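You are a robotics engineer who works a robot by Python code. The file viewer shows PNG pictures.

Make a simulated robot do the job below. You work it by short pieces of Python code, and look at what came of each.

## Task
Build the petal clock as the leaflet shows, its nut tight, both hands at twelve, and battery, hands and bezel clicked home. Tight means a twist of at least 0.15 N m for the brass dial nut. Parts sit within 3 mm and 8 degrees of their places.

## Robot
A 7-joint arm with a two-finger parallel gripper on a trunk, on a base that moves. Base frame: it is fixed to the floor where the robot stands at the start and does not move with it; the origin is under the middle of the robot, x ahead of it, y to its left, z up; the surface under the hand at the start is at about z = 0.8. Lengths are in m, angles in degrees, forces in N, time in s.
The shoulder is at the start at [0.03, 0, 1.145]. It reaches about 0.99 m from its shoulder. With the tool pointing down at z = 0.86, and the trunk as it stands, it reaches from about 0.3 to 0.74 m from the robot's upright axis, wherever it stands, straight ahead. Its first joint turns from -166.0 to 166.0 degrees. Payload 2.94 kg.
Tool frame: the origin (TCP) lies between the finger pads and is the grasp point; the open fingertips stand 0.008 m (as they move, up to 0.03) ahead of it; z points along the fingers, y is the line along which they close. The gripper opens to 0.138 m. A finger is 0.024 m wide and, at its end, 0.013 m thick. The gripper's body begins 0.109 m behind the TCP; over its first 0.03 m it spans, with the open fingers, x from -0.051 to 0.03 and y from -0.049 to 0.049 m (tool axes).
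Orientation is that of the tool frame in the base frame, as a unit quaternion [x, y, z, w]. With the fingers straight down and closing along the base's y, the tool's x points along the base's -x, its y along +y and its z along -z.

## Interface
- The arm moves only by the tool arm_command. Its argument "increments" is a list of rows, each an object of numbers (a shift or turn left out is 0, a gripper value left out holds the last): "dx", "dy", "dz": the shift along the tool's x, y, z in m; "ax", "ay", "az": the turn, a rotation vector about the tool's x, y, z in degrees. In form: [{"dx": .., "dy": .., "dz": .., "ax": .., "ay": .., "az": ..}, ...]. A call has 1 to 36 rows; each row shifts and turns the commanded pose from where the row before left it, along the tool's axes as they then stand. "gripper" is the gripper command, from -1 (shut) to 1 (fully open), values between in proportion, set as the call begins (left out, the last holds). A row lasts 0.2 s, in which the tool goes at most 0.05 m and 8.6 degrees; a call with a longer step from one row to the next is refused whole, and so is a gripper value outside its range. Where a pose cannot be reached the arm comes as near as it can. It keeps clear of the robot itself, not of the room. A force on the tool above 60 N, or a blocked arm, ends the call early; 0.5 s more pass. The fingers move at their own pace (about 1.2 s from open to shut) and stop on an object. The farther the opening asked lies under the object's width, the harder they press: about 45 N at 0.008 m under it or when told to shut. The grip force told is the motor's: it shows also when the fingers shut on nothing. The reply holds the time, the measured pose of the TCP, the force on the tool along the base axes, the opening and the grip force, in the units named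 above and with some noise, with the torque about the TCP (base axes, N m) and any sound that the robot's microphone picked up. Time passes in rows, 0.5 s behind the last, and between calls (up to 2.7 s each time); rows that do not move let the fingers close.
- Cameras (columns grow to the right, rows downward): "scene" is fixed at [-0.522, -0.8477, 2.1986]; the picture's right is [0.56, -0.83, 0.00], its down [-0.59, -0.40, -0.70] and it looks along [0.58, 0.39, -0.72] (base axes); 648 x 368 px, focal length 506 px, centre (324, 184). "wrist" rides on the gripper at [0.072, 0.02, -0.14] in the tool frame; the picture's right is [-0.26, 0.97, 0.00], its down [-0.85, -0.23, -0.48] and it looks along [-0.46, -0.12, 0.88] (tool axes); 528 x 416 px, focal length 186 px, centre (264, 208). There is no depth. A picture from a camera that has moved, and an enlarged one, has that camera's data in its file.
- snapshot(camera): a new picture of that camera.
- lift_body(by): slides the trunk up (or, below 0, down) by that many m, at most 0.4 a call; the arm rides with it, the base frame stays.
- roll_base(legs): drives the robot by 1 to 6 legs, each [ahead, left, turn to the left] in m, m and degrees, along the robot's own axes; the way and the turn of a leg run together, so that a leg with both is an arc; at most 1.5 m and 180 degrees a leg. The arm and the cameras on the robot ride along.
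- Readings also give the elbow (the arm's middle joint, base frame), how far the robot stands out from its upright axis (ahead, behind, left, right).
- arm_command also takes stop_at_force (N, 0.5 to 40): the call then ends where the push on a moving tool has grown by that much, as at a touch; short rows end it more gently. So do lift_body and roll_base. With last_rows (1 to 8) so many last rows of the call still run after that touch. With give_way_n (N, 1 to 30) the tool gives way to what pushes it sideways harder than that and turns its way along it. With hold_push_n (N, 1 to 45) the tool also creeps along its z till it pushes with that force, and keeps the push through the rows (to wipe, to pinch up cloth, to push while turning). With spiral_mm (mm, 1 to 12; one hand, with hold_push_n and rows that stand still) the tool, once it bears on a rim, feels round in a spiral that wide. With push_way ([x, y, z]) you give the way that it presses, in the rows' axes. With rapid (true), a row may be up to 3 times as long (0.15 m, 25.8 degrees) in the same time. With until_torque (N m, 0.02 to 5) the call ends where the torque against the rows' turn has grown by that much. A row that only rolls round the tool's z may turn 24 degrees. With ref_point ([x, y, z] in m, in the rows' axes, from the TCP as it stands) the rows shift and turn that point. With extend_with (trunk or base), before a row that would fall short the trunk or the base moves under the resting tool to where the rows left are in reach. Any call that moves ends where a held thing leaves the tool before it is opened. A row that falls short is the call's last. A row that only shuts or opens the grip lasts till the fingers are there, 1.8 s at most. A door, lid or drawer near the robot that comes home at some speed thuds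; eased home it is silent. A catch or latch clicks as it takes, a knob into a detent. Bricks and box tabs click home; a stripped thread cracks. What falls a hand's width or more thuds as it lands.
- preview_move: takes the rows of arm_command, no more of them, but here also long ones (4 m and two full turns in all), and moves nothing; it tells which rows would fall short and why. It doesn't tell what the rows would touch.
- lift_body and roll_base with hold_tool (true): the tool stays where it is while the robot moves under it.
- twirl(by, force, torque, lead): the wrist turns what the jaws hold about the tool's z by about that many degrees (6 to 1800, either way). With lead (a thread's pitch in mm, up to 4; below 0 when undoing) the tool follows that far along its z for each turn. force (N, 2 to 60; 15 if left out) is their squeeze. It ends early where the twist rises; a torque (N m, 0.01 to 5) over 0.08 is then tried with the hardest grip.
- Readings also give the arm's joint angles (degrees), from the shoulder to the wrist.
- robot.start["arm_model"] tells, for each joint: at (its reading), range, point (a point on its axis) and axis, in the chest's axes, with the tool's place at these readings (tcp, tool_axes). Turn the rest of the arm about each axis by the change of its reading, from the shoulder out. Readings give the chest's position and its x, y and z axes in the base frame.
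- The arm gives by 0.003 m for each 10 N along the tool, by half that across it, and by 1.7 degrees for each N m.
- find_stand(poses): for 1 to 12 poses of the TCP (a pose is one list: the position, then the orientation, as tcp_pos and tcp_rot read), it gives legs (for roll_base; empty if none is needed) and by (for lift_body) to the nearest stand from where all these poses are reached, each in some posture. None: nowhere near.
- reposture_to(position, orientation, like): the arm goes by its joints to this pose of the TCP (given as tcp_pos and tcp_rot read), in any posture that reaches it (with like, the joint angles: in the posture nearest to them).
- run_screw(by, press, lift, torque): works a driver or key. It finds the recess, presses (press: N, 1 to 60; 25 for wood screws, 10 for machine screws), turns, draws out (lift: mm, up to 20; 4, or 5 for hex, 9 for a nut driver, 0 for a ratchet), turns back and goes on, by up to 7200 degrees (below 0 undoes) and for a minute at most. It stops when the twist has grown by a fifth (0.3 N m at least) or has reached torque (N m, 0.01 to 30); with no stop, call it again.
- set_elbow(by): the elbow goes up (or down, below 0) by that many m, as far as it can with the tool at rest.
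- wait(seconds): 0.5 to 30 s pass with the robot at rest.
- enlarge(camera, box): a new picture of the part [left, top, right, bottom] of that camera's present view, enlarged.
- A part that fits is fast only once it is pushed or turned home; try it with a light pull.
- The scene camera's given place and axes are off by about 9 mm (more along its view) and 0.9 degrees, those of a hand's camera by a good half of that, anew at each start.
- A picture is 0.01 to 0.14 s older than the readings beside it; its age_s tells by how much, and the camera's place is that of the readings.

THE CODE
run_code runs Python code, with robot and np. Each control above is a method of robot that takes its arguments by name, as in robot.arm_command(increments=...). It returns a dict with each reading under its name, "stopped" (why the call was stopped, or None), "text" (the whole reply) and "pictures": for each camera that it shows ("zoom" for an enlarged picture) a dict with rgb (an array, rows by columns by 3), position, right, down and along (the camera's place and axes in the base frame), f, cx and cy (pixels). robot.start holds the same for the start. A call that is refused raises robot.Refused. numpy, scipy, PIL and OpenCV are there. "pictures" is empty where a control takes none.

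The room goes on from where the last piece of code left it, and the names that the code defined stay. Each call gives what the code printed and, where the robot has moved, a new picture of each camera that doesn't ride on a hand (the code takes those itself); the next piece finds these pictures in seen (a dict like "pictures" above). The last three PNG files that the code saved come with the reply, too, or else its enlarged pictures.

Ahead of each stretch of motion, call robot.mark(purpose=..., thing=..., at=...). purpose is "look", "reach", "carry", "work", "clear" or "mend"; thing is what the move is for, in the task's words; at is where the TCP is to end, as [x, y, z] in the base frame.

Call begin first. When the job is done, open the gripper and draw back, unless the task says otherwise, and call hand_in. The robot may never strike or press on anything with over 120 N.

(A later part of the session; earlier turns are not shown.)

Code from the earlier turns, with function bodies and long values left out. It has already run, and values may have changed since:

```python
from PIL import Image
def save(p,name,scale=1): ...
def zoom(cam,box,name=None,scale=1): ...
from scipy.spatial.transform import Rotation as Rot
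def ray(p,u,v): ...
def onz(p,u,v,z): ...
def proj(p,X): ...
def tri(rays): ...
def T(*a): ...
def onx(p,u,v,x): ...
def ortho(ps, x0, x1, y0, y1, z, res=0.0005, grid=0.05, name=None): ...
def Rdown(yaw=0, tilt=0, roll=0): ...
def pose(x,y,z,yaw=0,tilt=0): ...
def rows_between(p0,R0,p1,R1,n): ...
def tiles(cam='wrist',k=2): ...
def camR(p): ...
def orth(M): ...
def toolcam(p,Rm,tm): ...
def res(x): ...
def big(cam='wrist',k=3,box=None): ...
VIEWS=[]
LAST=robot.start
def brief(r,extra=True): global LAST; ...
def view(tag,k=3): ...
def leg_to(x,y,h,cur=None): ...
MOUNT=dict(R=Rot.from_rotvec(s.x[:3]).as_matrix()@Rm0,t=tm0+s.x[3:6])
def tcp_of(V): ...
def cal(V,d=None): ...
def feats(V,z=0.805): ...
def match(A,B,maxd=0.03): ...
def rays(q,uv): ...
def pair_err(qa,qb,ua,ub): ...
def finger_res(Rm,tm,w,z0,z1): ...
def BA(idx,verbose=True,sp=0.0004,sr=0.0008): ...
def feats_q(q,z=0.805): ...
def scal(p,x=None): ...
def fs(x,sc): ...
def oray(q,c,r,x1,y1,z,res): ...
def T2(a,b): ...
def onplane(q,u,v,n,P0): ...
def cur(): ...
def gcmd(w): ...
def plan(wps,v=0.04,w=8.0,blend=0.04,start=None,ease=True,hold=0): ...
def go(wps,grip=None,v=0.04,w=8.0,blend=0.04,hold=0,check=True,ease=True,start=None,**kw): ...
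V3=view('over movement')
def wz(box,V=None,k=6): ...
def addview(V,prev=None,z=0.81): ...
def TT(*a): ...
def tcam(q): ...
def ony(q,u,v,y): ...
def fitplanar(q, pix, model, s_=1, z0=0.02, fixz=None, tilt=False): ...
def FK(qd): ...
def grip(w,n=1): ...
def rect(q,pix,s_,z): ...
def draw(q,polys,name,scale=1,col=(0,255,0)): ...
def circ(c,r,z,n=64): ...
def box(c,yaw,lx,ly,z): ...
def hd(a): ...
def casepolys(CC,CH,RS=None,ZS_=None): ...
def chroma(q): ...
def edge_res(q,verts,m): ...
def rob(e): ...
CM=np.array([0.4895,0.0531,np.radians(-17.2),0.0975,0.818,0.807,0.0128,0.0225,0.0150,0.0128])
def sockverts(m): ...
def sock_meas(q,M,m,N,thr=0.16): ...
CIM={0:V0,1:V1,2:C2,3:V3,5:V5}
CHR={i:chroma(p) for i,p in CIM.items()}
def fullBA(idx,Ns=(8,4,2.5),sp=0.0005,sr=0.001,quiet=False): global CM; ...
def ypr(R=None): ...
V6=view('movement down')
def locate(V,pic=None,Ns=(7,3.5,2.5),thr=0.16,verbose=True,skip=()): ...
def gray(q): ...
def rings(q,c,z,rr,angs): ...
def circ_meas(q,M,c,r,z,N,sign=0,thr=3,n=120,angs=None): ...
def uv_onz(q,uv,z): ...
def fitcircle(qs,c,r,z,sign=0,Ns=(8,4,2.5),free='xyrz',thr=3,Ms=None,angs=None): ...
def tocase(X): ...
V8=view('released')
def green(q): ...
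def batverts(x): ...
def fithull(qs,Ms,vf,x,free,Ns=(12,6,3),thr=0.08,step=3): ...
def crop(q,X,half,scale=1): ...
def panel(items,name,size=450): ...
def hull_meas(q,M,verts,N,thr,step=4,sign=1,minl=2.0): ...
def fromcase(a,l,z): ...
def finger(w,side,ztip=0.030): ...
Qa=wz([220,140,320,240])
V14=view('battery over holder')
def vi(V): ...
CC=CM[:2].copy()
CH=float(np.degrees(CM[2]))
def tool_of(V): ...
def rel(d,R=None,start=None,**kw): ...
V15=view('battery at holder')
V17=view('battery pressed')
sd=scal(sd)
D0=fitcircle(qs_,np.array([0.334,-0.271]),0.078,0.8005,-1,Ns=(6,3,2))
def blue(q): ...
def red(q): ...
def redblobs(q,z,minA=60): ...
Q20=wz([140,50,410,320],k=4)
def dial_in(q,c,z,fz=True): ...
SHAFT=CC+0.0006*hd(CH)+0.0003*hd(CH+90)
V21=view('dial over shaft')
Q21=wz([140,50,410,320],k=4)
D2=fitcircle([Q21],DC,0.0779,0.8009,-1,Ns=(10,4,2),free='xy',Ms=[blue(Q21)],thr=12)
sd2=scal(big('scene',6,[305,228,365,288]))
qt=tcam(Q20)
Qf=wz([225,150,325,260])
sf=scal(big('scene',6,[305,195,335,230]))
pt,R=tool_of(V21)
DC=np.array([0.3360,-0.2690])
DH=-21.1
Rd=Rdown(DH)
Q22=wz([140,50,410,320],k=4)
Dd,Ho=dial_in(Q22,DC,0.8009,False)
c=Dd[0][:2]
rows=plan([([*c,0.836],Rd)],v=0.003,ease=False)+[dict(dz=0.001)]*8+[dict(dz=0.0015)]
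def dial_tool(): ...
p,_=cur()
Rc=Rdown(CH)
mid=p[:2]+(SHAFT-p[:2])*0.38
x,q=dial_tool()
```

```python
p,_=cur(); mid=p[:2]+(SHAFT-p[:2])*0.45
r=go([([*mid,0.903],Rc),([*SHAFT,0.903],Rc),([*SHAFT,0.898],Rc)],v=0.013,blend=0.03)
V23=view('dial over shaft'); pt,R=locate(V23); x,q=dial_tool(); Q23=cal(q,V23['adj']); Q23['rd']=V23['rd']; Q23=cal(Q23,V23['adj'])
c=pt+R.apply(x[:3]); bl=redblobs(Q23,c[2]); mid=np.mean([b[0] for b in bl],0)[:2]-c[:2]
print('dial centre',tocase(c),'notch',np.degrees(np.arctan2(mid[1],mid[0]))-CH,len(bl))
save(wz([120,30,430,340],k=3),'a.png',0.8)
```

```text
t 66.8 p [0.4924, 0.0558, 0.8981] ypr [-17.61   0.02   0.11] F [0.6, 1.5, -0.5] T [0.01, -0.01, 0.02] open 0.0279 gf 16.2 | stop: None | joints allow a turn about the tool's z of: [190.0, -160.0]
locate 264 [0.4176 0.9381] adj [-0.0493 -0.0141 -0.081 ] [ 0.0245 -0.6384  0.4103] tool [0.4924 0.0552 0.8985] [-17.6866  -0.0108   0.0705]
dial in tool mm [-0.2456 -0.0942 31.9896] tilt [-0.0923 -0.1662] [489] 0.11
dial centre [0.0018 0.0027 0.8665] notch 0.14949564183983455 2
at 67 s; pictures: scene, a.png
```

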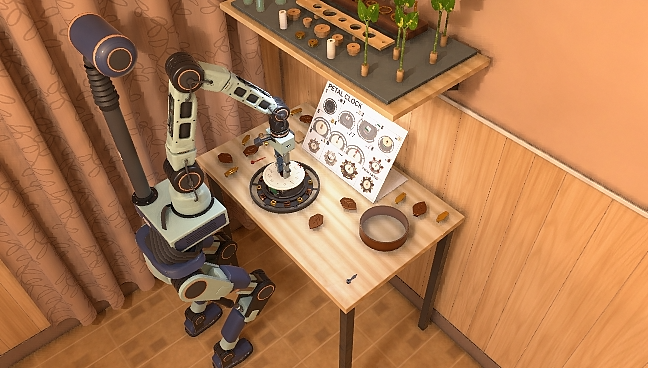

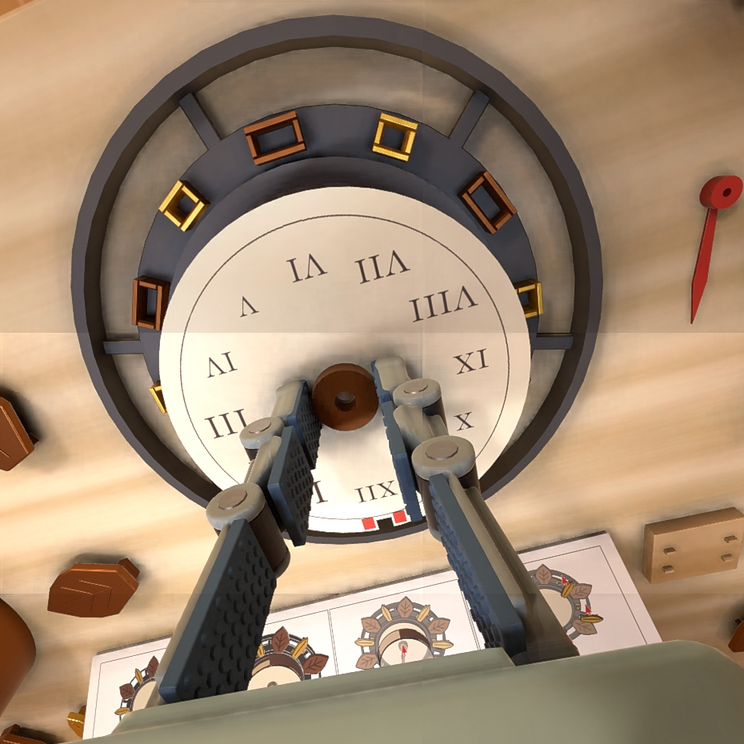

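```python
p,_=cur(); d=SHAFT-c[:2]
r=go([(p+np.r_[d,-0.003],None),(p+np.r_[d,-0.0185],None)],v=0.004,blend=0,ease=False)
V24=view('dial on shaft'); pt,R=locate(V24); c=pt+R.apply(x[:3]); print(tocase(c))
Q24=wz([240,170,310,235]); 
def shaftpolys(c): return [(circ(c,0.00175,0.8579,24),(0,255,0)),(circ(c,0.00275,0.851,24),(0,255,255))]
draw(Q24,shaftpolys(SHAFT)+[(circ(c,0.0045,c[2]+0.0077,32),(255,0,0))],'a.png',1.8)
```

```text
t 68.1 p [0.4889, 0.0536, 0.8795] ypr [-17.61   0.02   0.11] F [0.4, 0.2, -0.8] T [0.01, -0.01, -0.01] open 0.0279 gf 16.5 | stop: None | joints allow a turn about the tool's z of: [190.0, -170.0]
locate 357 [0.4128 0.8676] adj [-0.0612 -0.0567 -0.0467] [ 0.7193 -1.1537  0.9822] tool [0.4896 0.0524 0.8805] [-17.6523  -0.055    0.0721]
[-0.     -0.0008  0.8485]
at 68 s; pictures: scene, a.png
```

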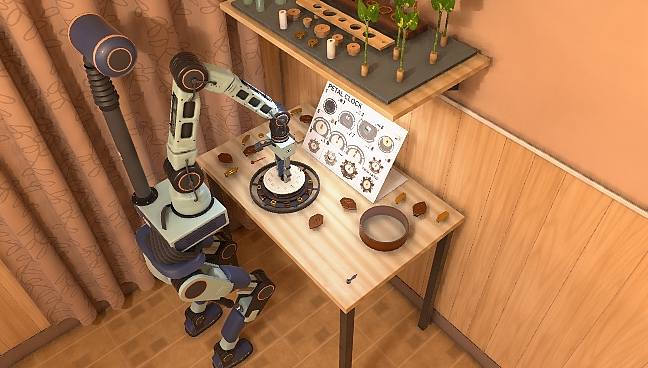

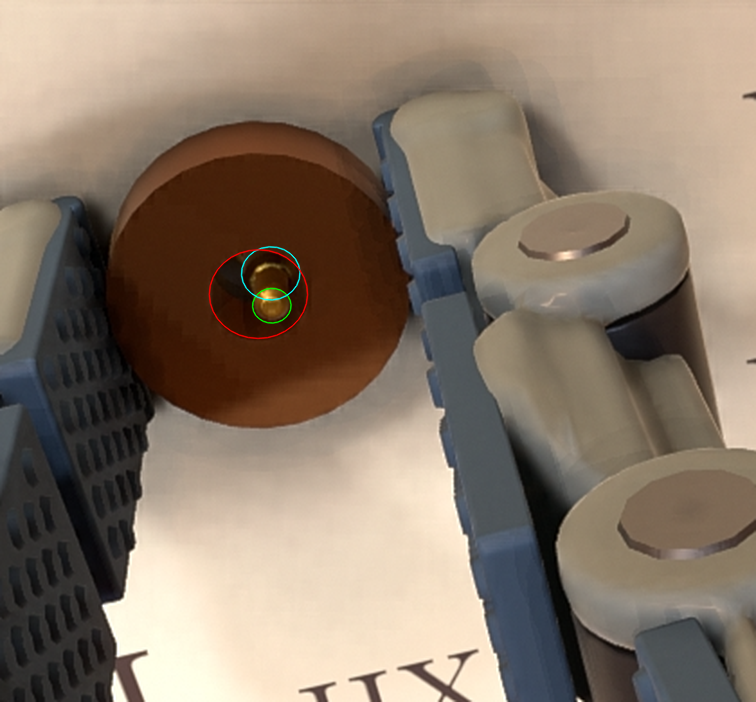

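```python
p,_=cur(); d=(SHAFT-c[:2])*0.85
r=go([(p+np.r_[d,-0.001],None),(p+np.r_[d,-0.024],None)],v=0.002,blend=0,ease=False,stop_at_force=4)
V25=view('dial down'); pt,R=locate(V25); x,q=dial_tool(); c=pt+R.apply(x[:3]); print(tocase(c))
Q25=wz([200,150,350,290],k=5); draw(Q25,shaftpolys(SHAFT)+[(circ(c,0.0045,c[2]+0.0077,32),(255,0,0))],'a.png',1)
```

```text
t 71.2 p [0.4906, 0.0537, 0.8608] ypr [-17.61  -0.1    0.13] F [0.1, 0.1, 0.1] T [0.04, 0.01, 0.0] open 0.0279 gf 16.3 | stop: stopped in row 13: the force on the tool changed by as much as was asked; the commanded pose now lies on the row's line, as far along as the tool got | joints allow a turn about the tool's z of: [240.0, -220.0] / stopped in row 13: the force on the tool changed by as much as was asked; the commanded pose now lies on the row's line, as far along as the tool got
locate 443 [0.3537 0.8065] adj [-0.054  -0.0218 -0.0537] [ 0.0397 -0.2459  0.0953] tool [0.4906 0.0535 0.8609] [-17.6593  -0.1329   0.0859]
dial in tool mm [-0.2473 -0.0958 31.9685] tilt [-0.0499 -0.0772] [491] 0.1
[0.0007 0.0005 0.8289]
at 71 s; pictures: scene, a.png
```

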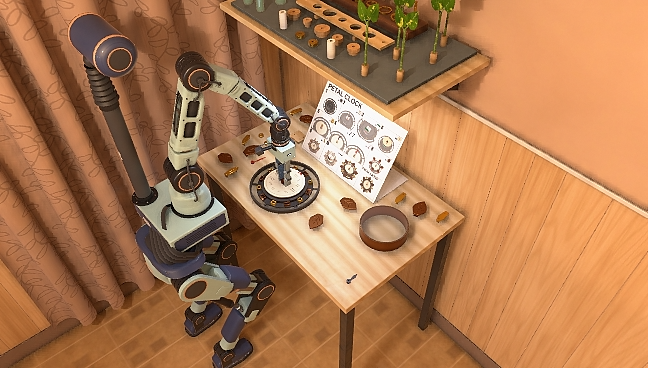

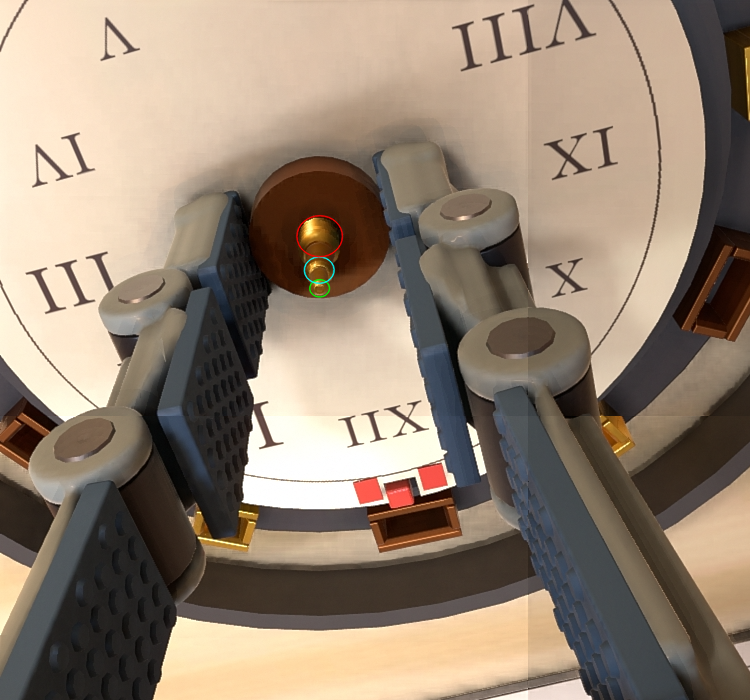

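```python
sn=scal(big('scene',6,[250,125,275,147])); q3=cal(V3)
n0=onz(q3,831,288,0.805); print(n0)
N1=fitcircle([q3],n0[:2],0.0042,0.805,0,Ns=(5,3,2),free='xyr'); print(N1)
a=ortho(q3,n0[0]-0.02,n0[0]+0.02,n0[1]-0.02,n0[1]+0.02,0.805,res=0.0001,grid=0.01); b=ortho(sn,n0[0]-0.02,n0[0]+0.02,n0[1]-0.02,n0[1]+0.02,0.805,res=0.0001,grid=0.01)
Image.fromarray(np.hstack([a,b])).save('b.png')
NC=N1[0][:2]
robot.mark(purpose='clear',thing='dial',at=[*SHAFT,0.90])
p,_=cur(); Rn=Rdown(-15)
rows=[dict(dz=-0.0005)]+plan([([p[0],p[1],0.905],None),([*NC,0.90],Rn),([*NC,0.852],Rn)],start=(p+[0,0,0.0005],cur()[1]),blend=0.012)
robot.mark(purpose='reach',thing='brass dial nut',at=[*NC,0.831])
r=brief(robot.arm_command(increments=rows,gripper=gcmd(0.038)))
V26=view('over nut',k=1); Q26=wz([225,140,315,225]); save(Q26,'a.png',1.4)
```

```text
[0.6763 0.3233 0.805 ]
(array([0.6764, 0.3234, 0.0044, 0.805 ]), [120], 0.061)
t 74.5 p [0.6768, 0.3211, 0.8506] ypr [-15.06   0.18  -0.37] F [-0.2, 0.2, 0.0] T [0.01, -0.03, -0.01] open 0.0375 gf 0.1 | stop: None | joints allow a turn about the tool's z of: [190.0, -240.0]
at 74 s; pictures: scene, b.png, a.png
```

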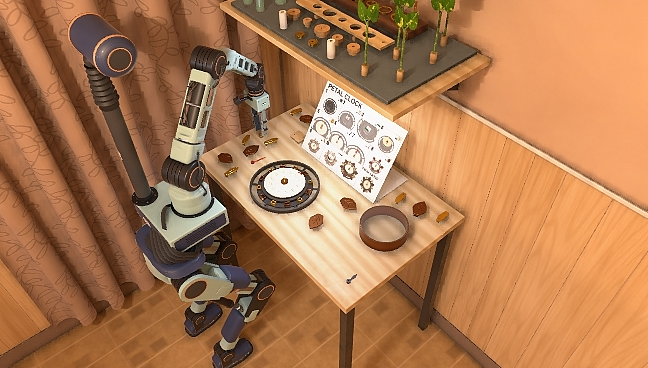

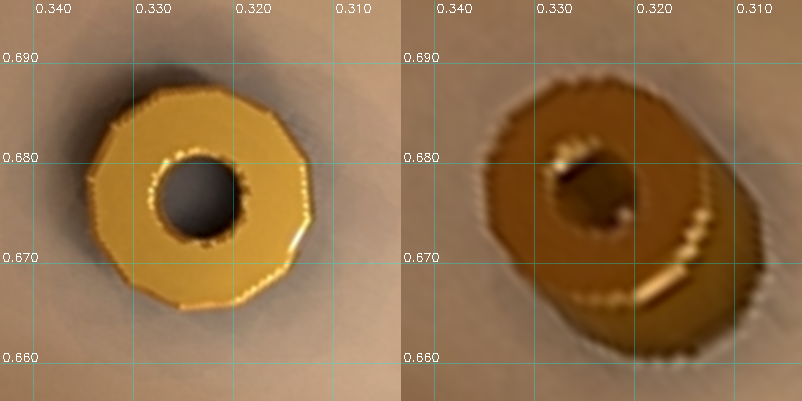

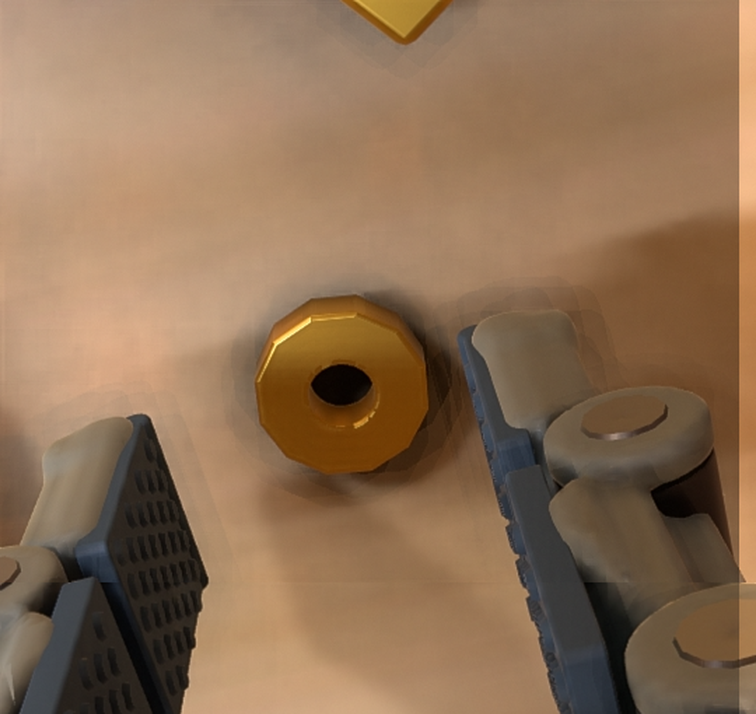

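```python
ZT=0.7977
def nutverts(x):
    t=np.radians(np.arange(12)*30+15)+x[3]; ring=np.stack([x[4]*np.cos(t),x[4]*np.sin(t),0*t],1)
    return np.vstack([ring+x[:3],ring+x[:3]-[0,0,0.008]])
best=None
for a0 in (-30,-20,-10):
    o=fithull([Q26],[chroma(Q26)],nutverts,[*NC,ZT+0.008,np.radians(a0),0.0113],[0,1,3,4],Ns=(12,5,3)); print(o,np.degrees(o[0][3]))
    if best is None or o[2]<best[2]: best=o
Nn=best[0]; ny=(np.degrees(Nn[3])+15+15)%30-15-15; print('yaw',ny)
Rn=Rdown(ny)
rows=plan([([*Nn[:2],0.842],Rn),([*Nn[:2],0.834],Rn)],v=0.004,blend=0,ease=False)+[dict(dz=0.001)]*8
r=brief(robot.arm_command(increments=rows,stop_at_force=3,gripper=gcmd(0.031)))
V27=view('at nut',k=1); Q27=wz([225,150,315,235]); qt=tcam(Q27)
def nutverts_t(x):
    t=np.radians(np.arange(12)*30+15)+x[3]; ring=np.stack([x[4]*np.cos(t),x[4]*np.sin(t),0*t],1)
    return np.vstack([ring+x[:3],ring+x[:3]+[0,0,0.008]])
o=fithull([qt],[chroma(qt)],nutverts_t,[0,0,0.0243,0,Nn[4]],[0,1,3],Ns=(12,5,3)); print(o); Vv=nutverts_t(o[0]); draw(qt,[Vv[:12]],'a.png',1)
```

```text
(array([ 0.6763,  0.3237,  0.8057, -0.4686,  0.0113]), [125], 0.89) -26.8506830647991
(array([ 0.6763,  0.3236,  0.8057, -0.3941,  0.0113]), [126], 0.69) -22.580308098518625
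(array([ 0.6763,  0.3237,  0.8057, -0.2014,  0.0113]), [122], 0.87) -11.541421226516947
yaw -22.580308098518625
t 77.3 p [0.676, 0.3254, 0.83] ypr [-22.37  -0.11   0.02] F [0.9, -0.5, 1.1] T [-0.02, 0.01, 0.0] open 0.0305 gf 0.1 | stop: stopped in row 12: the force on the tool changed by as much as was asked; the commanded pose now lies on the row's line, as far along as the tool got | joints allow a turn about the tool's z of: [180.0, -250.0] / stopped in row 12: the force on the tool changed by as much as was asked; the commanded pose now lies on the row's line, as far along as the tool got
(array([-0.0008, -0.0019,  0.0243,  0.0276,  0.0113]), [122], 0.64)
at 77 s; pictures: scene, a.png
```

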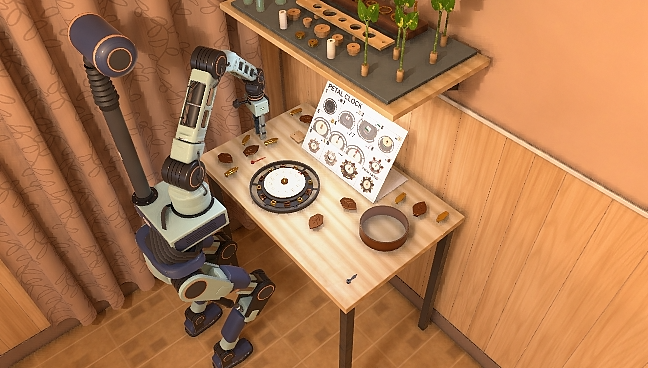

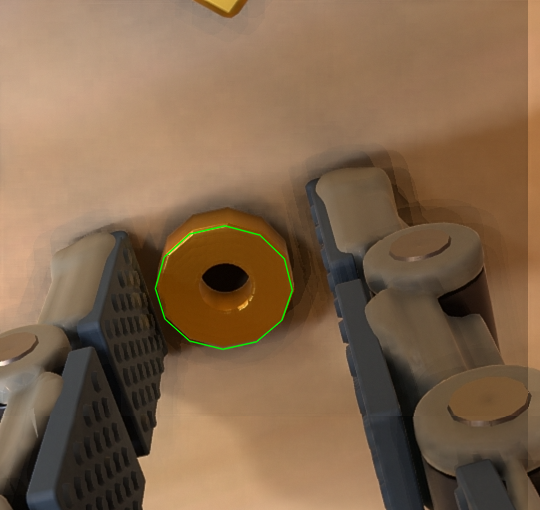

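```python
CMD=list(cur())
def apply_rows(p,R,rows):
    p=np.array(p,float)
    for r_ in rows:
        p=p+R.apply([r_.get('dx',0),r_.get('dy',0),r_.get('dz',0)]); R=R*Rot.from_rotvec(np.radians([r_.get('ax',0),r_.get('ay',0),r_.get('az',0)]))
    return p,R
def run(rows,grip=None,gain=None,check=False,**kw):
    assert len(rows)<=36,len(rows)
    if check:
        t=robot.preview_move(increments=rows)['text']
        if 'every row is in reach' not in t: raise RuntimeError(t)
    if grip is not None: kw['gripper']=gcmd(grip)
    r=robot.arm_command(increments=rows,**kw)
    p,R=apply_rows(*CMD,rows); m=np.array(r['tcp_pos']); Rm_=Rot.from_quat(r['tcp_rot']); F=np.array(r['ft_force']); dist=np.linalg.norm(p-CMD[0])
    touched=r['stopped'] is not None or 'a touch in row' in r['text']
    if r['stopped'] and 'measured one' in r['stopped']: p,R=m,Rm_
    elif touched: p=np.r_[p[:2],m[2]-(F[2]*0.0004 if abs(F[2])>2 else 0)]
    e=m-p; er=np.degrees((Rm_*R.inv()).as_rotvec())
    g=gain if gain is not None else (0 if (np.linalg.norm(F)>2.5 or dist<0.002) else 0.3)
    CMD[0]=p+g*e; CMD[1]=Rot.from_rotvec(np.radians(er)*g)*R
    global LAST; LAST=r
    other=[l for l in r['text'].split('\n') if not l.startswith(('t:','tcp_pos','tcp_rot','ft_force','torque:','opening','gripper_force','joint angles','elbow','trunk travel','robot x','stands out','chest','joints allow','stopped in'))]
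    print('t',r['t'],'p',r['tcp_pos'],'ypr',np.round(ypr(),2),'err',np.round(e*1000,1),'F',r['ft_force'],'T',r['torque'],'open',r['opening'],'gf',r['gripper_force'],'|',(r['stopped'] or '')[:60],'|',' / '.join(other))
    return r
def mv(wps,grip=None,v=0.04,w=8.0,blend=0.04,hold=0,ease=True,pre=[],post=[],check=True,**kw):
    st=apply_rows(*CMD,pre)
    return run(list(pre)+plan(wps,v,w,blend,start=st,hold=hold,ease=ease)+list(post),grip,check=check,**kw)
r=run([dict(dx=-0.0008,dy=-0.0019,dz=-0.0005)])
r=run([dict(dx=0.0)],grip=0.0185)
def nut_tool(name=None):
    V=view('n',k=1); q=tcam(wz([225,150,315,235])); VIEWS.pop()
    o=fithull([q],[chroma(q)],nutverts_t,[0,0,0.0245,0,Nn[4]],[0,1,3],Ns=(8,5,3)); print('nut in tool',o[0]*1000,o[1:])
    if name: draw(q,[nutverts_t(o[0])[:12]],name)
    return o[0],q
x,q=nut_tool()
robot.mark(purpose='carry',thing='brass dial nut',at=[*SHAFT,0.875])
p=CMD[0]; Rs=Rdown(ny)
r=mv([([p[0],p[1],0.868],None),([*(p[:2]+(SHAFT-p[:2])*0.25),0.872],None)],v=0.013,blend=0.02)
x,q=nut_tool('a.png')
```

```text
t 77.8 p [0.6778, 0.3235, 0.8301] ypr [-22.37  -0.09   0.13] err [ 1.8  0.2 -0.4] F [0.0, -0.1, 0.5] T [0.0, 0.02, 0.03] open 0.0305 gf 0.0 |  | 
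t 78.7 p [0.6757, 0.3223, 0.8315] ypr [-22.37  -0.09   0.13] err [-0.9 -1.1  1.1] F [-1.3, -0.4, 0.1] T [0.03, -0.01, 0.01] open 0.0224 gf 17.6 |  | mean force: [-0.16, -0.46, 0.05]
nut in tool [-0.6055 -0.1471 24.5    15.5757 11.3242] ([114], 0.94)
t 81.4 p [0.6303, 0.2555, 0.8728] ypr [-22.37  -0.09   0.13] err [ 0.2 -0.3  0.8] F [-1.0, 0.9, -0.2] T [0.0, -0.02, -0.02] open 0.0224 gf 17.4 |  | 
nut in tool [-0.5578 -0.1274 24.5     5.5913 11.3242] ([121], 1.09)
at 81 s; pictures: scene, a.png
```

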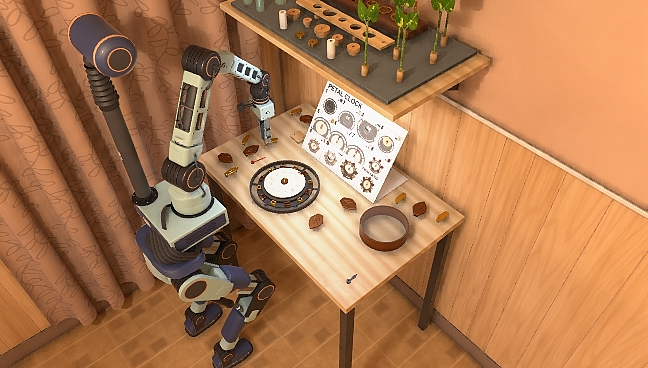

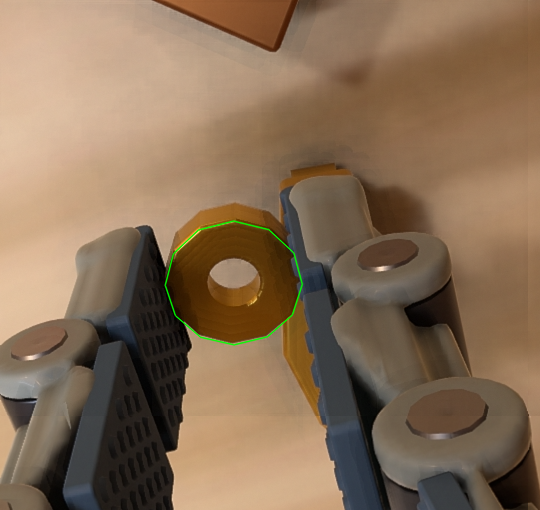

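```python
p=CMD[0]; Rs=Rdown(CH); off=Rs.apply([-0.0006,-0.0001,0])[:2]; tg=SHAFT-off
r=mv([([*(p[:2]+(tg-p[:2])*0.5),0.902],Rs),([*tg,0.902],Rs),([*tg,0.895],Rs)],v=0.014,blend=0.03,hold=1)
V28=view('nut over shaft'); pt,R=locate(V28); x,q=nut_tool(); c=pt+R.apply(x[:3]); print(tocase(c))
Q28=wz([235,160,315,235]); sb=scal(big('scene',6,[268,160,298,190]))
pol=shaftpolys(SHAFT)+[(R.apply(nutverts_t(x)[:12])+pt,(255,0,0)),(R.apply(nutverts_t(x)[12:])+pt,(255,0,255))]
panel([(Q28,c,0.028,pol),(sb,c-[0,0,0.012],0.028,pol)],'a.png',600)
```

```text
t 85.8 p [0.489, 0.0534, 0.893] ypr [-18.19   0.36   0.06] err [-1.2 -0.  -2. ] F [-1.0, -0.4, 0.1] T [0.01, -0.01, -0.03] open 0.0224 gf 17.0 |  | 
locate 382 [0.4484 0.9422] adj [-0.0627 -0.0335  0.031 ] [ 0.4684 -0.1578  0.1431] tool [0.4895 0.0532 0.8931] [-18.1587   0.3063   0.0097]
nut in tool [-0.0641 -0.0448 24.5     8.2156 11.3242] ([77], 0.39)
[-0.0007 -0.0001  0.8686]
at 86 s; pictures: scene, a.png
```

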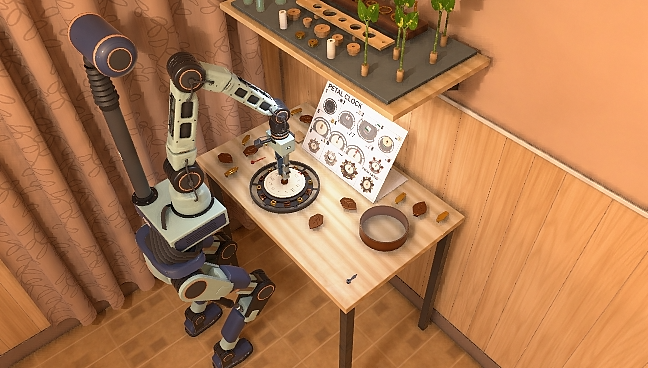

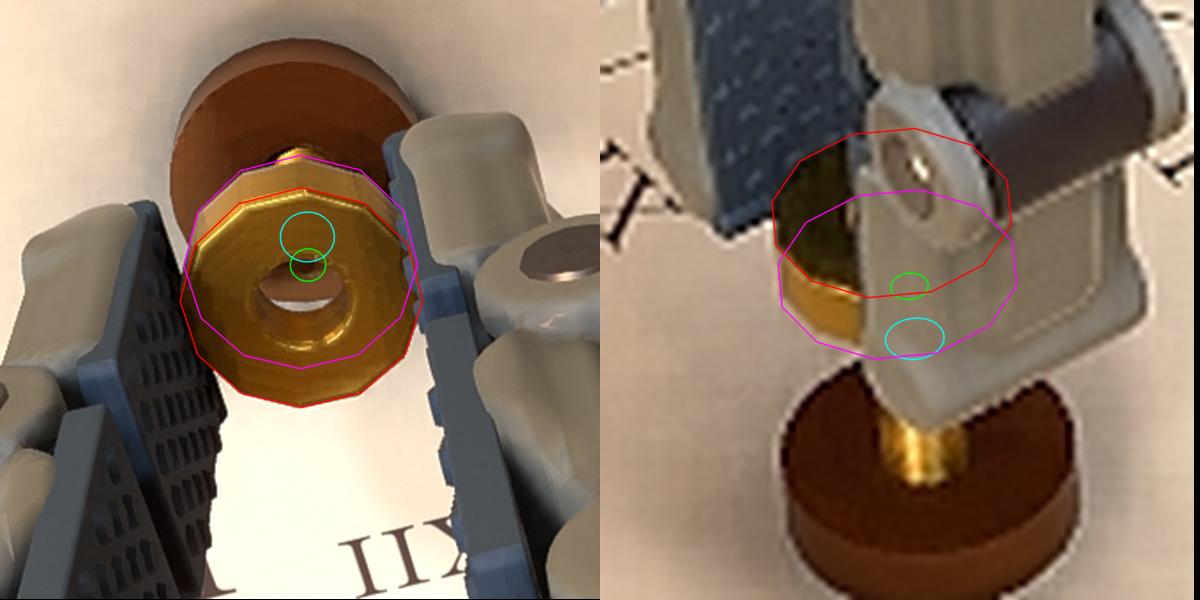

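```python
xn=np.array([-0.0005,-0.0001,0.0245]); p=CMD[0]
r=mv([([p[0]+0.0003,p[1]+0.0001,0.8785],Rs)],v=0.004,hold=1)
V29=view('nut at thread'); pt,R=locate(V29); c=pt+R.apply(xn); print(tocase(c))
Q29=wz([235,160,315,235]); x[:3]=xn
pol=shaftpolys(SHAFT)+[(R.apply(nutverts_t(x)[:12])+pt,(255,0,0)),(circ(c,0.0044,c[2]),(255,0,0))]
panel([(Q29,c,0.02,pol)],'a.png',600)
```

```text
t 87.4 p [0.4891, 0.0539, 0.8777] ypr [-18.06   0.17   0.32] err [-1.1  0.4 -0.8] F [0.2, 0.3, 0.4] T [-0.02, 0.0, 0.01] open 0.0224 gf 16.6 |  | 
locate 407 [0.3725 0.8659] adj [-0.0439 -0.0769 -0.0844] [ 0.0909 -0.0238  0.3215] tool [0.4892 0.0539 0.878 ] [-18.1424   0.0803   0.3035]
[-0.0007  0.0005  0.8535]
at 87 s; pictures: scene, a.png
```

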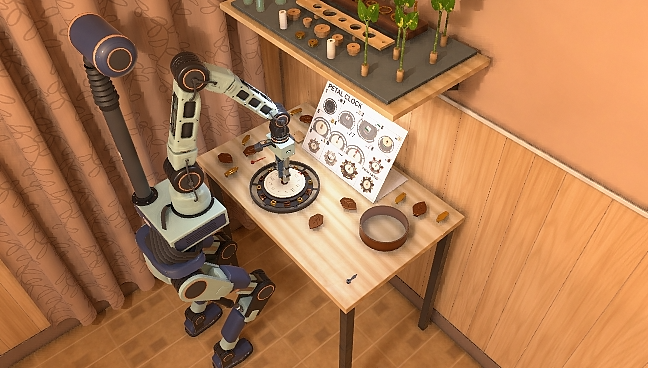

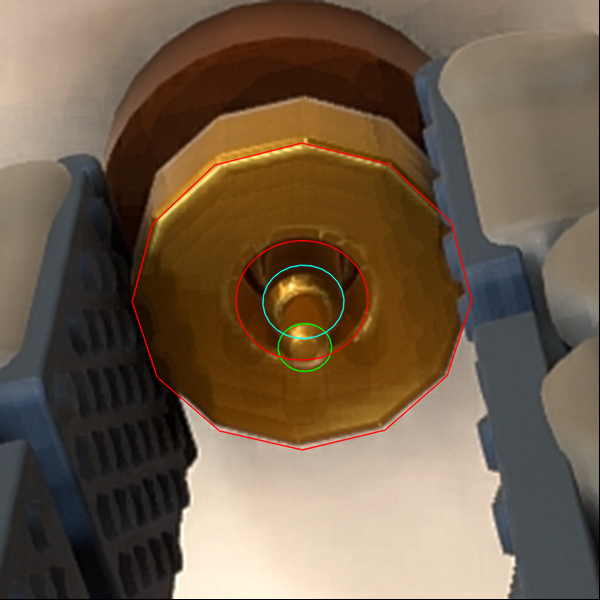

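```python
xn=np.array([-0.0003,-0.0001,0.0245]); c=pt+R.apply(xn); d=(SHAFT-c[:2])*0.9; p=CMD[0]
r=mv([(p+np.r_[d,-0.0005],None),(p+np.r_[d,-0.012],None)],v=0.0012,blend=0,ease=False,stop_at_force=3.5)
V30=view('nut on thread'); pt,R=locate(V30); c=pt+R.apply(xn); print(tocase(c))
Q30=wz([235,160,315,235]); x[:3]=xn; sb=scal(big('scene',6,[268,160,298,190]))
pol=shaftpolys(SHAFT)+[(R.apply(nutverts_t(x)[:12])+pt,(255,0,0)),(circ(c,0.0044,c[2]),(255,0,0))]
panel([(Q30,c,0.02,pol),(sb,c-[0,0,0.006],0.024,pol)],'a.png',500)
```

```text
t 89.1 p [0.4912, 0.053, 0.8734] ypr [-18.19   0.05   0.34] err [ 0.2 -0.   0. ] F [-0.2, -0.1, -0.7] T [-0.04, -0.01, -0.01] open 0.0224 gf 17.0 | stopped in row 6: the force on the tool changed by as much a | 
locate 416 [0.36   0.7698] adj [-0.0456 -0.0386  0.0051] [-0.8082  0.3272  0.5509] tool [0.4904 0.0533 0.874 ] [-18.1844   0.0034   0.3083]
[0.0005 0.0004 0.8495]
at 89 s; pictures: scene, a.png
```

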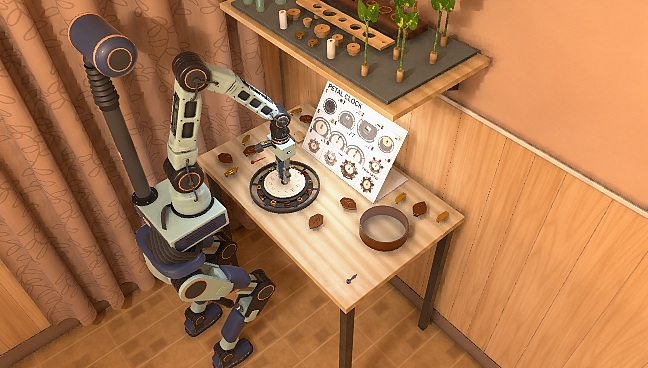

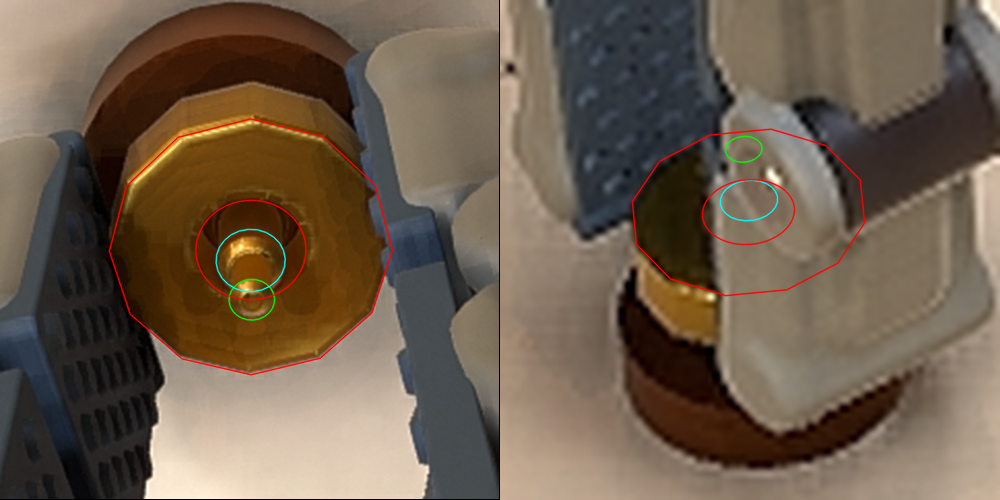

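```python
robot.mark(purpose='work',thing='brass dial nut',at=[*SHAFT,0.869])
print(LAST['joint angles'],[l for l in LAST['text'].split('\n') if 'joints allow' in l])
r=run([dict(dz=0.0)]*2+[dict(az=20.0)]*8,hold_push_n=4,until_torque=0.2,gain=0); print(r['text'].split('\n')[-3:])
V31=view('nut started'); pt,R=locate(V31); c=pt+R.apply(xn); print(tocase(c))
Q31=wz([235,160,315,235]); sb=scal(big('scene',6,[268,160,298,190]))
pol=shaftpolys(SHAFT)+[(R.apply(nutverts_t(x)[:12])+pt,(255,0,0)),(circ(c,0.0044,c[2]),(255,0,0))]
panel([(Q31,c,0.02,pol),(sb,c-[0,0,0.006],0.024,pol)],'a.png',500)
```

```text
[10.0, 10.5, -4.4, 130.2, 1.8, 39.5, -11.4] ["joints allow a turn about the tool's z of: [240.0, -170.0]"]
t 91.5 p [0.4889, 0.0519, 0.872] ypr [-178.17   -0.11   -0.12] err [-2.2 -1.1 -1.4] F [-3.1, 0.8, 3.5] T [-0.03, 0.03, 0.0] open 0.0213 gf 13.5 |  | 
['stands out: [0.464, 0.283, 0.283, 0.283]', 'chest position: [0.1532, 0.2217, 1.0471]', 'chest axes: [[0.9712, -0.2383, 0.0004], [0.2383, 0.9712, 0.0], [-0.0004, 0.0001, 1.0]]']
locate 365 [0.3454 0.6799] adj [ 0.0664 -0.0015  0.0013] [2.1543 1.345  0.5742] tool [0.4911 0.0532 0.8726] [-178.1652   -0.1091   -0.1827]
[0.0004 0.0005 0.8481]
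at 92 s; pictures: scene, a.png
```

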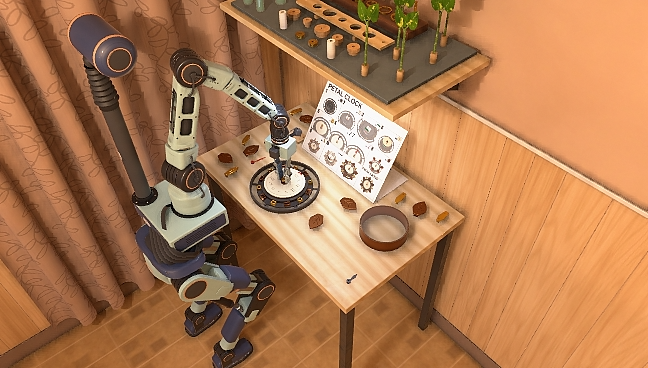

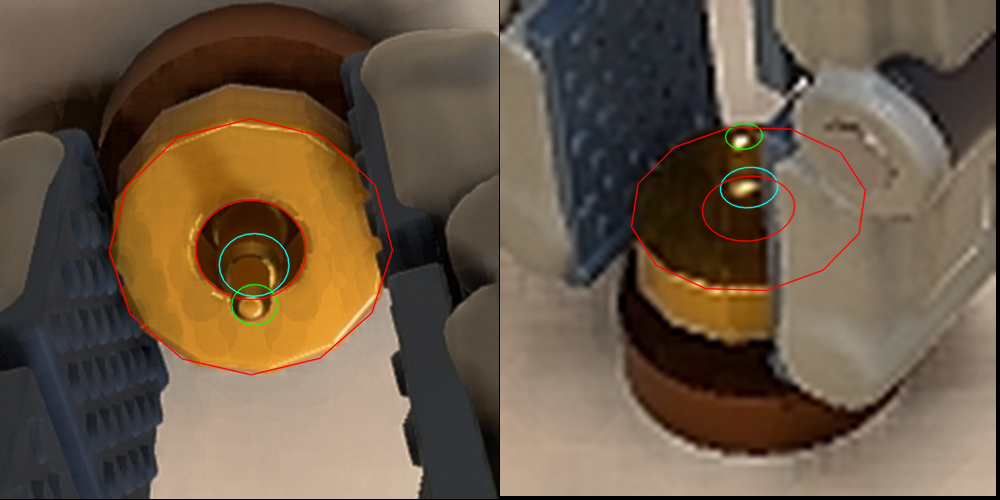

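```python
for V in (V15,V17,V25,V29,V31): CIM[vi(V)]=V; CHR[vi(V)]=chroma(V)
_fr=finger_res
FX=0.0011
def finger_res(Rm,tm,w,z0,z1):
    # the pads' middle may stand off the wrist's axis along x: keep only a weak tie there
    return np.r_[_fr(Rm,tm-[FX,0,0],w,z0,z1)*0.4,(z0-0.008)/0.001]
CC_old=CC.copy(); t_old=MOUNT['t'].copy()
fullBA([0,1,2,3,5]+[vi(V) for V in (V6,V8,V14,V15,V17,V25,V29,V31)],Ns=(5,3,2.5),sp=0.0006)
CC=CM[:2].copy(); CH=float(np.degrees(CM[2])); print(CC-CC_old,MOUNT['t']-t_old)
Image.fromarray(np.zeros((8,8,3),np.uint8)).save('a.png')
```

```text
view 0 149 [0.57   1.1729] [-0.0154 -0.0246  0.049 ] [-0.8526 -0.2101  0.3205]
  view 1 173 [0.4442 1.0699] [0.0196 0.0066 0.0473] [ 0.1276 -0.4964 -0.2638]
  view 2 525 [0.3639 1.0309] [0.0181 0.0095 0.0444] [-0.333   0.4238 -0.925 ]
  view 3 199 [0.4499 1.1513] [0.0259 0.0966 0.0721] [-0.4874  0.0006  0.5377]
  view 5 402 [0.3394 0.8255] [-0.0151  0.0182 -0.0024] [-0.3008  0.1247  0.0254]
  view 6 415 [0.3071 0.7589] [-0.0134 -0.0131 -0.0512] [ 0.0742  0.3534 -0.4211]
  view 8 444 [0.3277 0.8369] [-0.0216 -0.016  -0.0688] [-0.0238  0.4161 -0.4392]
  view 16 430 [0.3281 0.6073] [-0.0478 -0.0562 -0.0415] [ 0.2245 -0.8459  0.6062]
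  view 17 451 [0.3162 0.6046] [-0.0081 -0.0298  0.027 ] [ 0.4683 -0.055  -0.4332]
  view 19 483 [0.2731 0.5768] [-0.008  -0.0338  0.016 ] [ 0.7342 -0.9712  0.5135]
  view 27 441 [0.3628 0.8186] [-0.0389 -0.0098 -0.039 ] [ 0.0741 -0.2739 -0.0808]
  view 31 409 [0.3732 0.8532] [-0.0278 -0.0489 -0.071 ] [ 0.1183 -0.0485  0.172 ]
  view 33 364 [0.326  0.6583] [ 0.0612 -0.0117  0.0102] [0.2082 1.5629 0.4411]
  scene 236 [0.2896 0.704 ]
mount rot [-0.1906 -0.6214  0.4373] +- [0.028  0.0298 0.0704] t [ 0.0783  0.0202 -0.142 ] +- [0.0002 0.0002 0.0012]
case [ 0.4892  0.0533 -0.3095  0.0979  0.8178  0.8062  0.0135  0.0225  0.0137  0.0156] -17.73553830361463 scene [ 0.674   0.385  -0.0507] [-0.0039  0.0048 -0.0091]
[-0.0009  0.0003] [0.0013 0.0001 0.0001]
at 92 s; pictures: a.png
```

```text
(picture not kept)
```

```python
SHAFT=CC+0.0006*hd(CH)+0.0003*hd(CH+90); PADX=0.0012
d=CMD[1].inv().apply(np.r_[SHAFT-CMD[0][:2],0]); print(d)
r=run([dict(dx=float(d[0]),dy=float(d[1]),dz=-0.0005)],gain=0)
r=brief(robot.twirl(by=330,force=15,torque=0.25,lead=2.0)); CMD[:]=list(cur()); print(r['joint angles'])
V32=view('nut twirl 1'); pt,R=locate(V32)
Q32=wz([235,160,315,235]); sb=scal(big('scene',6,[268,160,298,190]))
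def nutfit(qs,z0):
    best=None
    for a0 in (0,10,20):
        o=fithull(qs,[gray(q) for q in qs],nutverts,[*SHAFT,z0,np.radians(a0),0.0113],[2,3],Ns=(6,4,3),thr=12)
        if best is None or o[2]<best[2]: best=o
    return best
pol=[(circ(SHAFT,0.0112,z),c_) for z,c_ in ((0.8442,(255,0,0)),(0.8472,(0,255,0)))]+[(circ(SHAFT,0.014,0.8362),(0,255,255))]
panel([(Q32,np.r_[SHAFT,0.843],0.022,pol),(sb,np.r_[SHAFT,0.843],0.024,pol)],'a.png',550)
```

```text
[-0.0012 -0.0004  0.    ]
t 91.8 p [0.4888, 0.0519, 0.872] ypr [-178.17    0.      0.  ] err [-1.  -1.5 -1.9] F [-0.2, 0.2, 2.1] T [0.03, -0.02, 0.01] open 0.0213 gf 13.6 |  | 
t 115.6 p [0.4886, 0.0542, 0.8718] ypr [-148.31    0.58    0.05] F [0.3, 0.3, -0.4] T [0.03, -0.02, 0.0] open 0.0323 gf 0.0 | stop: None | mean force: [0.07, 0.0, 0.07] / fingers rolled: 330.0 / strokes: 3
[-28.8, 14.6, -47.0, 130.9, 17.3, 40.1, 103.8]
locate 371 [0.4825 0.8427] adj [ 0.0261  0.0773 -0.0396] [-0.1357 -0.6621 -0.8525] tool [0.4885 0.0535 0.8709] [-148.3538    0.5304   -0.0166]
at 116 s; pictures: scene, a.png
```

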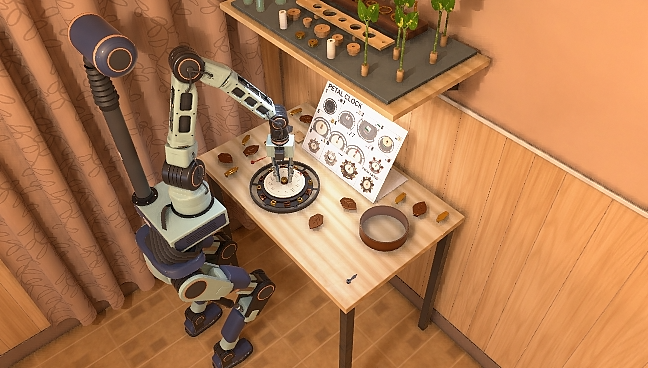

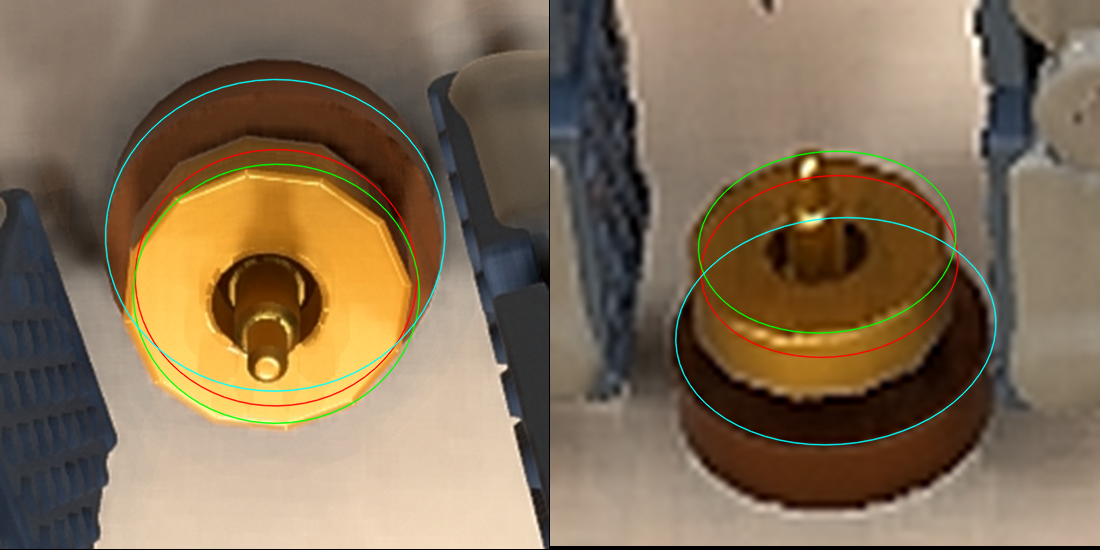

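```python
Q32=cal(Q32,V32['adj']); sb=scal(sb)
X,e=TT((crop(Q32,np.r_[SHAFT,0.843],0.022*Q32['f']/((np.r_[SHAFT,0.843]-Q32['position'])@Q32['along'])),550/(2*0.022*Q32['f']/((np.r_[SHAFT,0.843]-Q32['position'])@Q32['along'])),267,366),
 (crop(sb,np.r_[SHAFT,0.843],0.024*sb['f']/((np.r_[SHAFT,0.843]-sb['position'])@sb['along'])),550/(2*0.024*sb['f']/((np.r_[SHAFT,0.843]-sb['position'])@sb['along'])),810-550,162)); print('tip',tocase(X),e)
def nutheight(Vw,sb,z0):
    qw=wz([235,160,315,235],Vw); best=None
    for a0 in (0,10,20):
        o=fithull([qw,sb],[red(qw),red(sb)],nutverts,[*(SHAFT+[0,0.0005]),z0,np.radians(a0),0.0113],[0,1,2,3],Ns=(6,4,3),thr=20)
        if best is None or o[2]<best[2]: best=o
    return best,qw
def holeheight(qs,z0):
    return fitcircle(qs,SHAFT+[0,0.0005],0.0043,z0,+1,Ns=(5,3,2),free='xyz',Ms=[red(q) for q in qs],thr=25)
print(holeheight([Q32,sb],0.847))
o,qw=nutheight(V32,sb,0.847); print(o)
Vv=nutverts(o[0]); panel([(q,np.r_[SHAFT,0.843],0.02,[Vv[:12]]) for q in (qw,sb)],'a.png',400)
```

```text
tip [-0.0004  0.0004  0.8575] 0.25
(array([0.4889, 0.0538, 0.0043, 0.8467]), [102, 104], 0.078)
(array([0.489 , 0.0539, 0.8475, 0.1535, 0.0113]), [124, 14], 0.29)
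at 116 s; pictures: a.png
```

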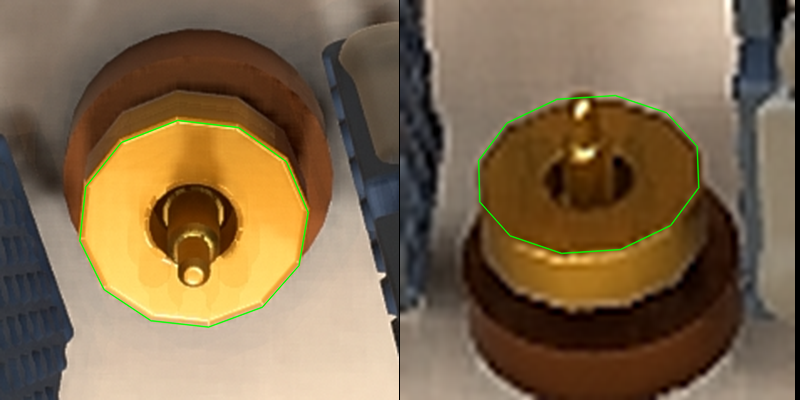

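```python
r=brief(robot.twirl(by=800,force=15,torque=0.25,lead=0.8)); CMD[:]=list(cur()); print(r['joint angles'])
V33=view('nut twirl 2'); pt,R=locate(V33); sb=scal(big('scene',6,[268,160,298,190]))
o,qw=nutheight(V33,sb,0.8455); print(o, holeheight([qw,sb],0.8455))
Vv=nutverts(o[0]); panel([(q,np.r_[SHAFT,0.843],0.022,[Vv[:12]]) for q in (qw,sb)],'a.png',450)
```

```text
t 160.2 p [0.4888, 0.0527, 0.8699] ypr [131.33   0.61   0.23] F [0.5, -0.3, -0.3] T [0.01, 0.02, 0.0] open 0.0323 gf 0.1 | stop: None | mean force: [0.03, -0.3, -0.07] / fingers rolled: 800.0 / strokes: 6
[-44.7, 22.4, -66.0, 131.2, 30.3, 42.9, 172.3]
locate 389 [0.2737 0.6423] adj [ 0.076  -0.0389 -0.0388] [ 0.2098  0.3037 -0.485 ] tool [0.489  0.053  0.8694] [131.2918   0.5752   0.1494]
(array([0.4896, 0.0524, 0.8471, 0.3281, 0.0113]), [78, 1], 0.11) (array([0.489 , 0.0535, 0.0043, 0.8432]), [60, 33], 0.096)
at 160 s; pictures: scene, a.png
```

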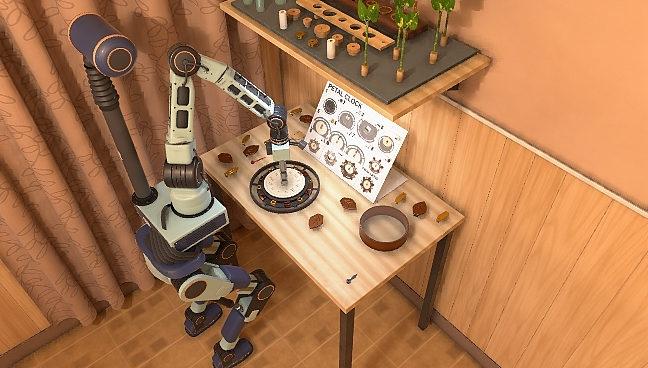

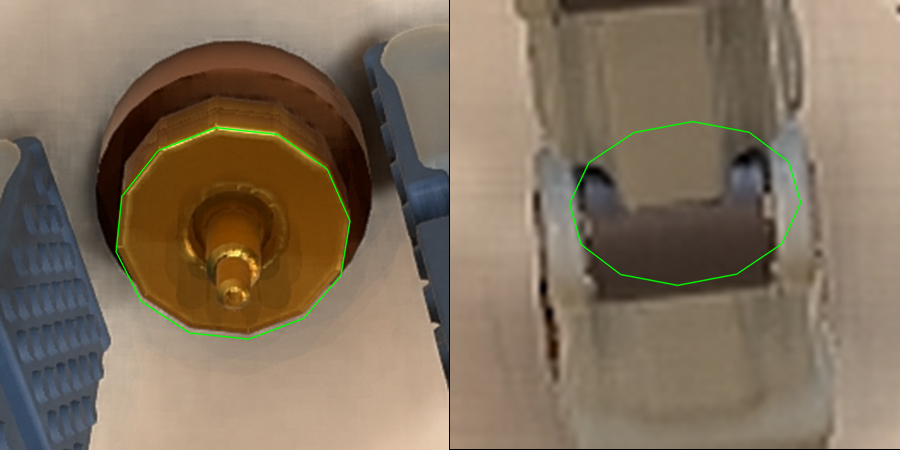

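```python
def pcrop(q,X,hm,size):
    half=hm*q['f']/((np.array(X)-q['position'])@q['along']); return crop(q,X,half),size/(2*half)
c_,s_=pcrop(qw,np.r_[SHAFT,0.843],0.022,450); tip=onz(c_,235/s_,296/s_,0.8575); print(tip,tocase(tip))
for M in (red(qw),gray(qw)):
    o=fithull([qw],[M],nutverts,[*tip[:2],0.845,0.328,0.0113],[2,3,4],Ns=(6,4,3),thr=10); print(o)
print(fitcircle([qw],tip[:2],0.014,0.8284,+1,Ns=(6,4,2),free='xy',angs=np.arange(131+130,131+230,4)))
Vv=nutverts(o[0]); panel([(qw,np.r_[SHAFT,0.843],0.02,[Vv[:12],Vv[12:],(circ(tip,0.014,0.8362),(0,255,255))])],'a.png',600)
```

```text
[0.489  0.0532 0.8575] [-0.0002 -0.0001  0.8575]
(array([0.489 , 0.0532, 0.8446, 0.3179, 0.0114]), [87], 0.42)
(array([0.489 , 0.0532, 0.8446, 0.3123, 0.0114]), [83], 0.4)
(array([0.4889, 0.0532, 0.014 , 0.8284]), [25], 0.023)
at 160 s; pictures: a.png
```

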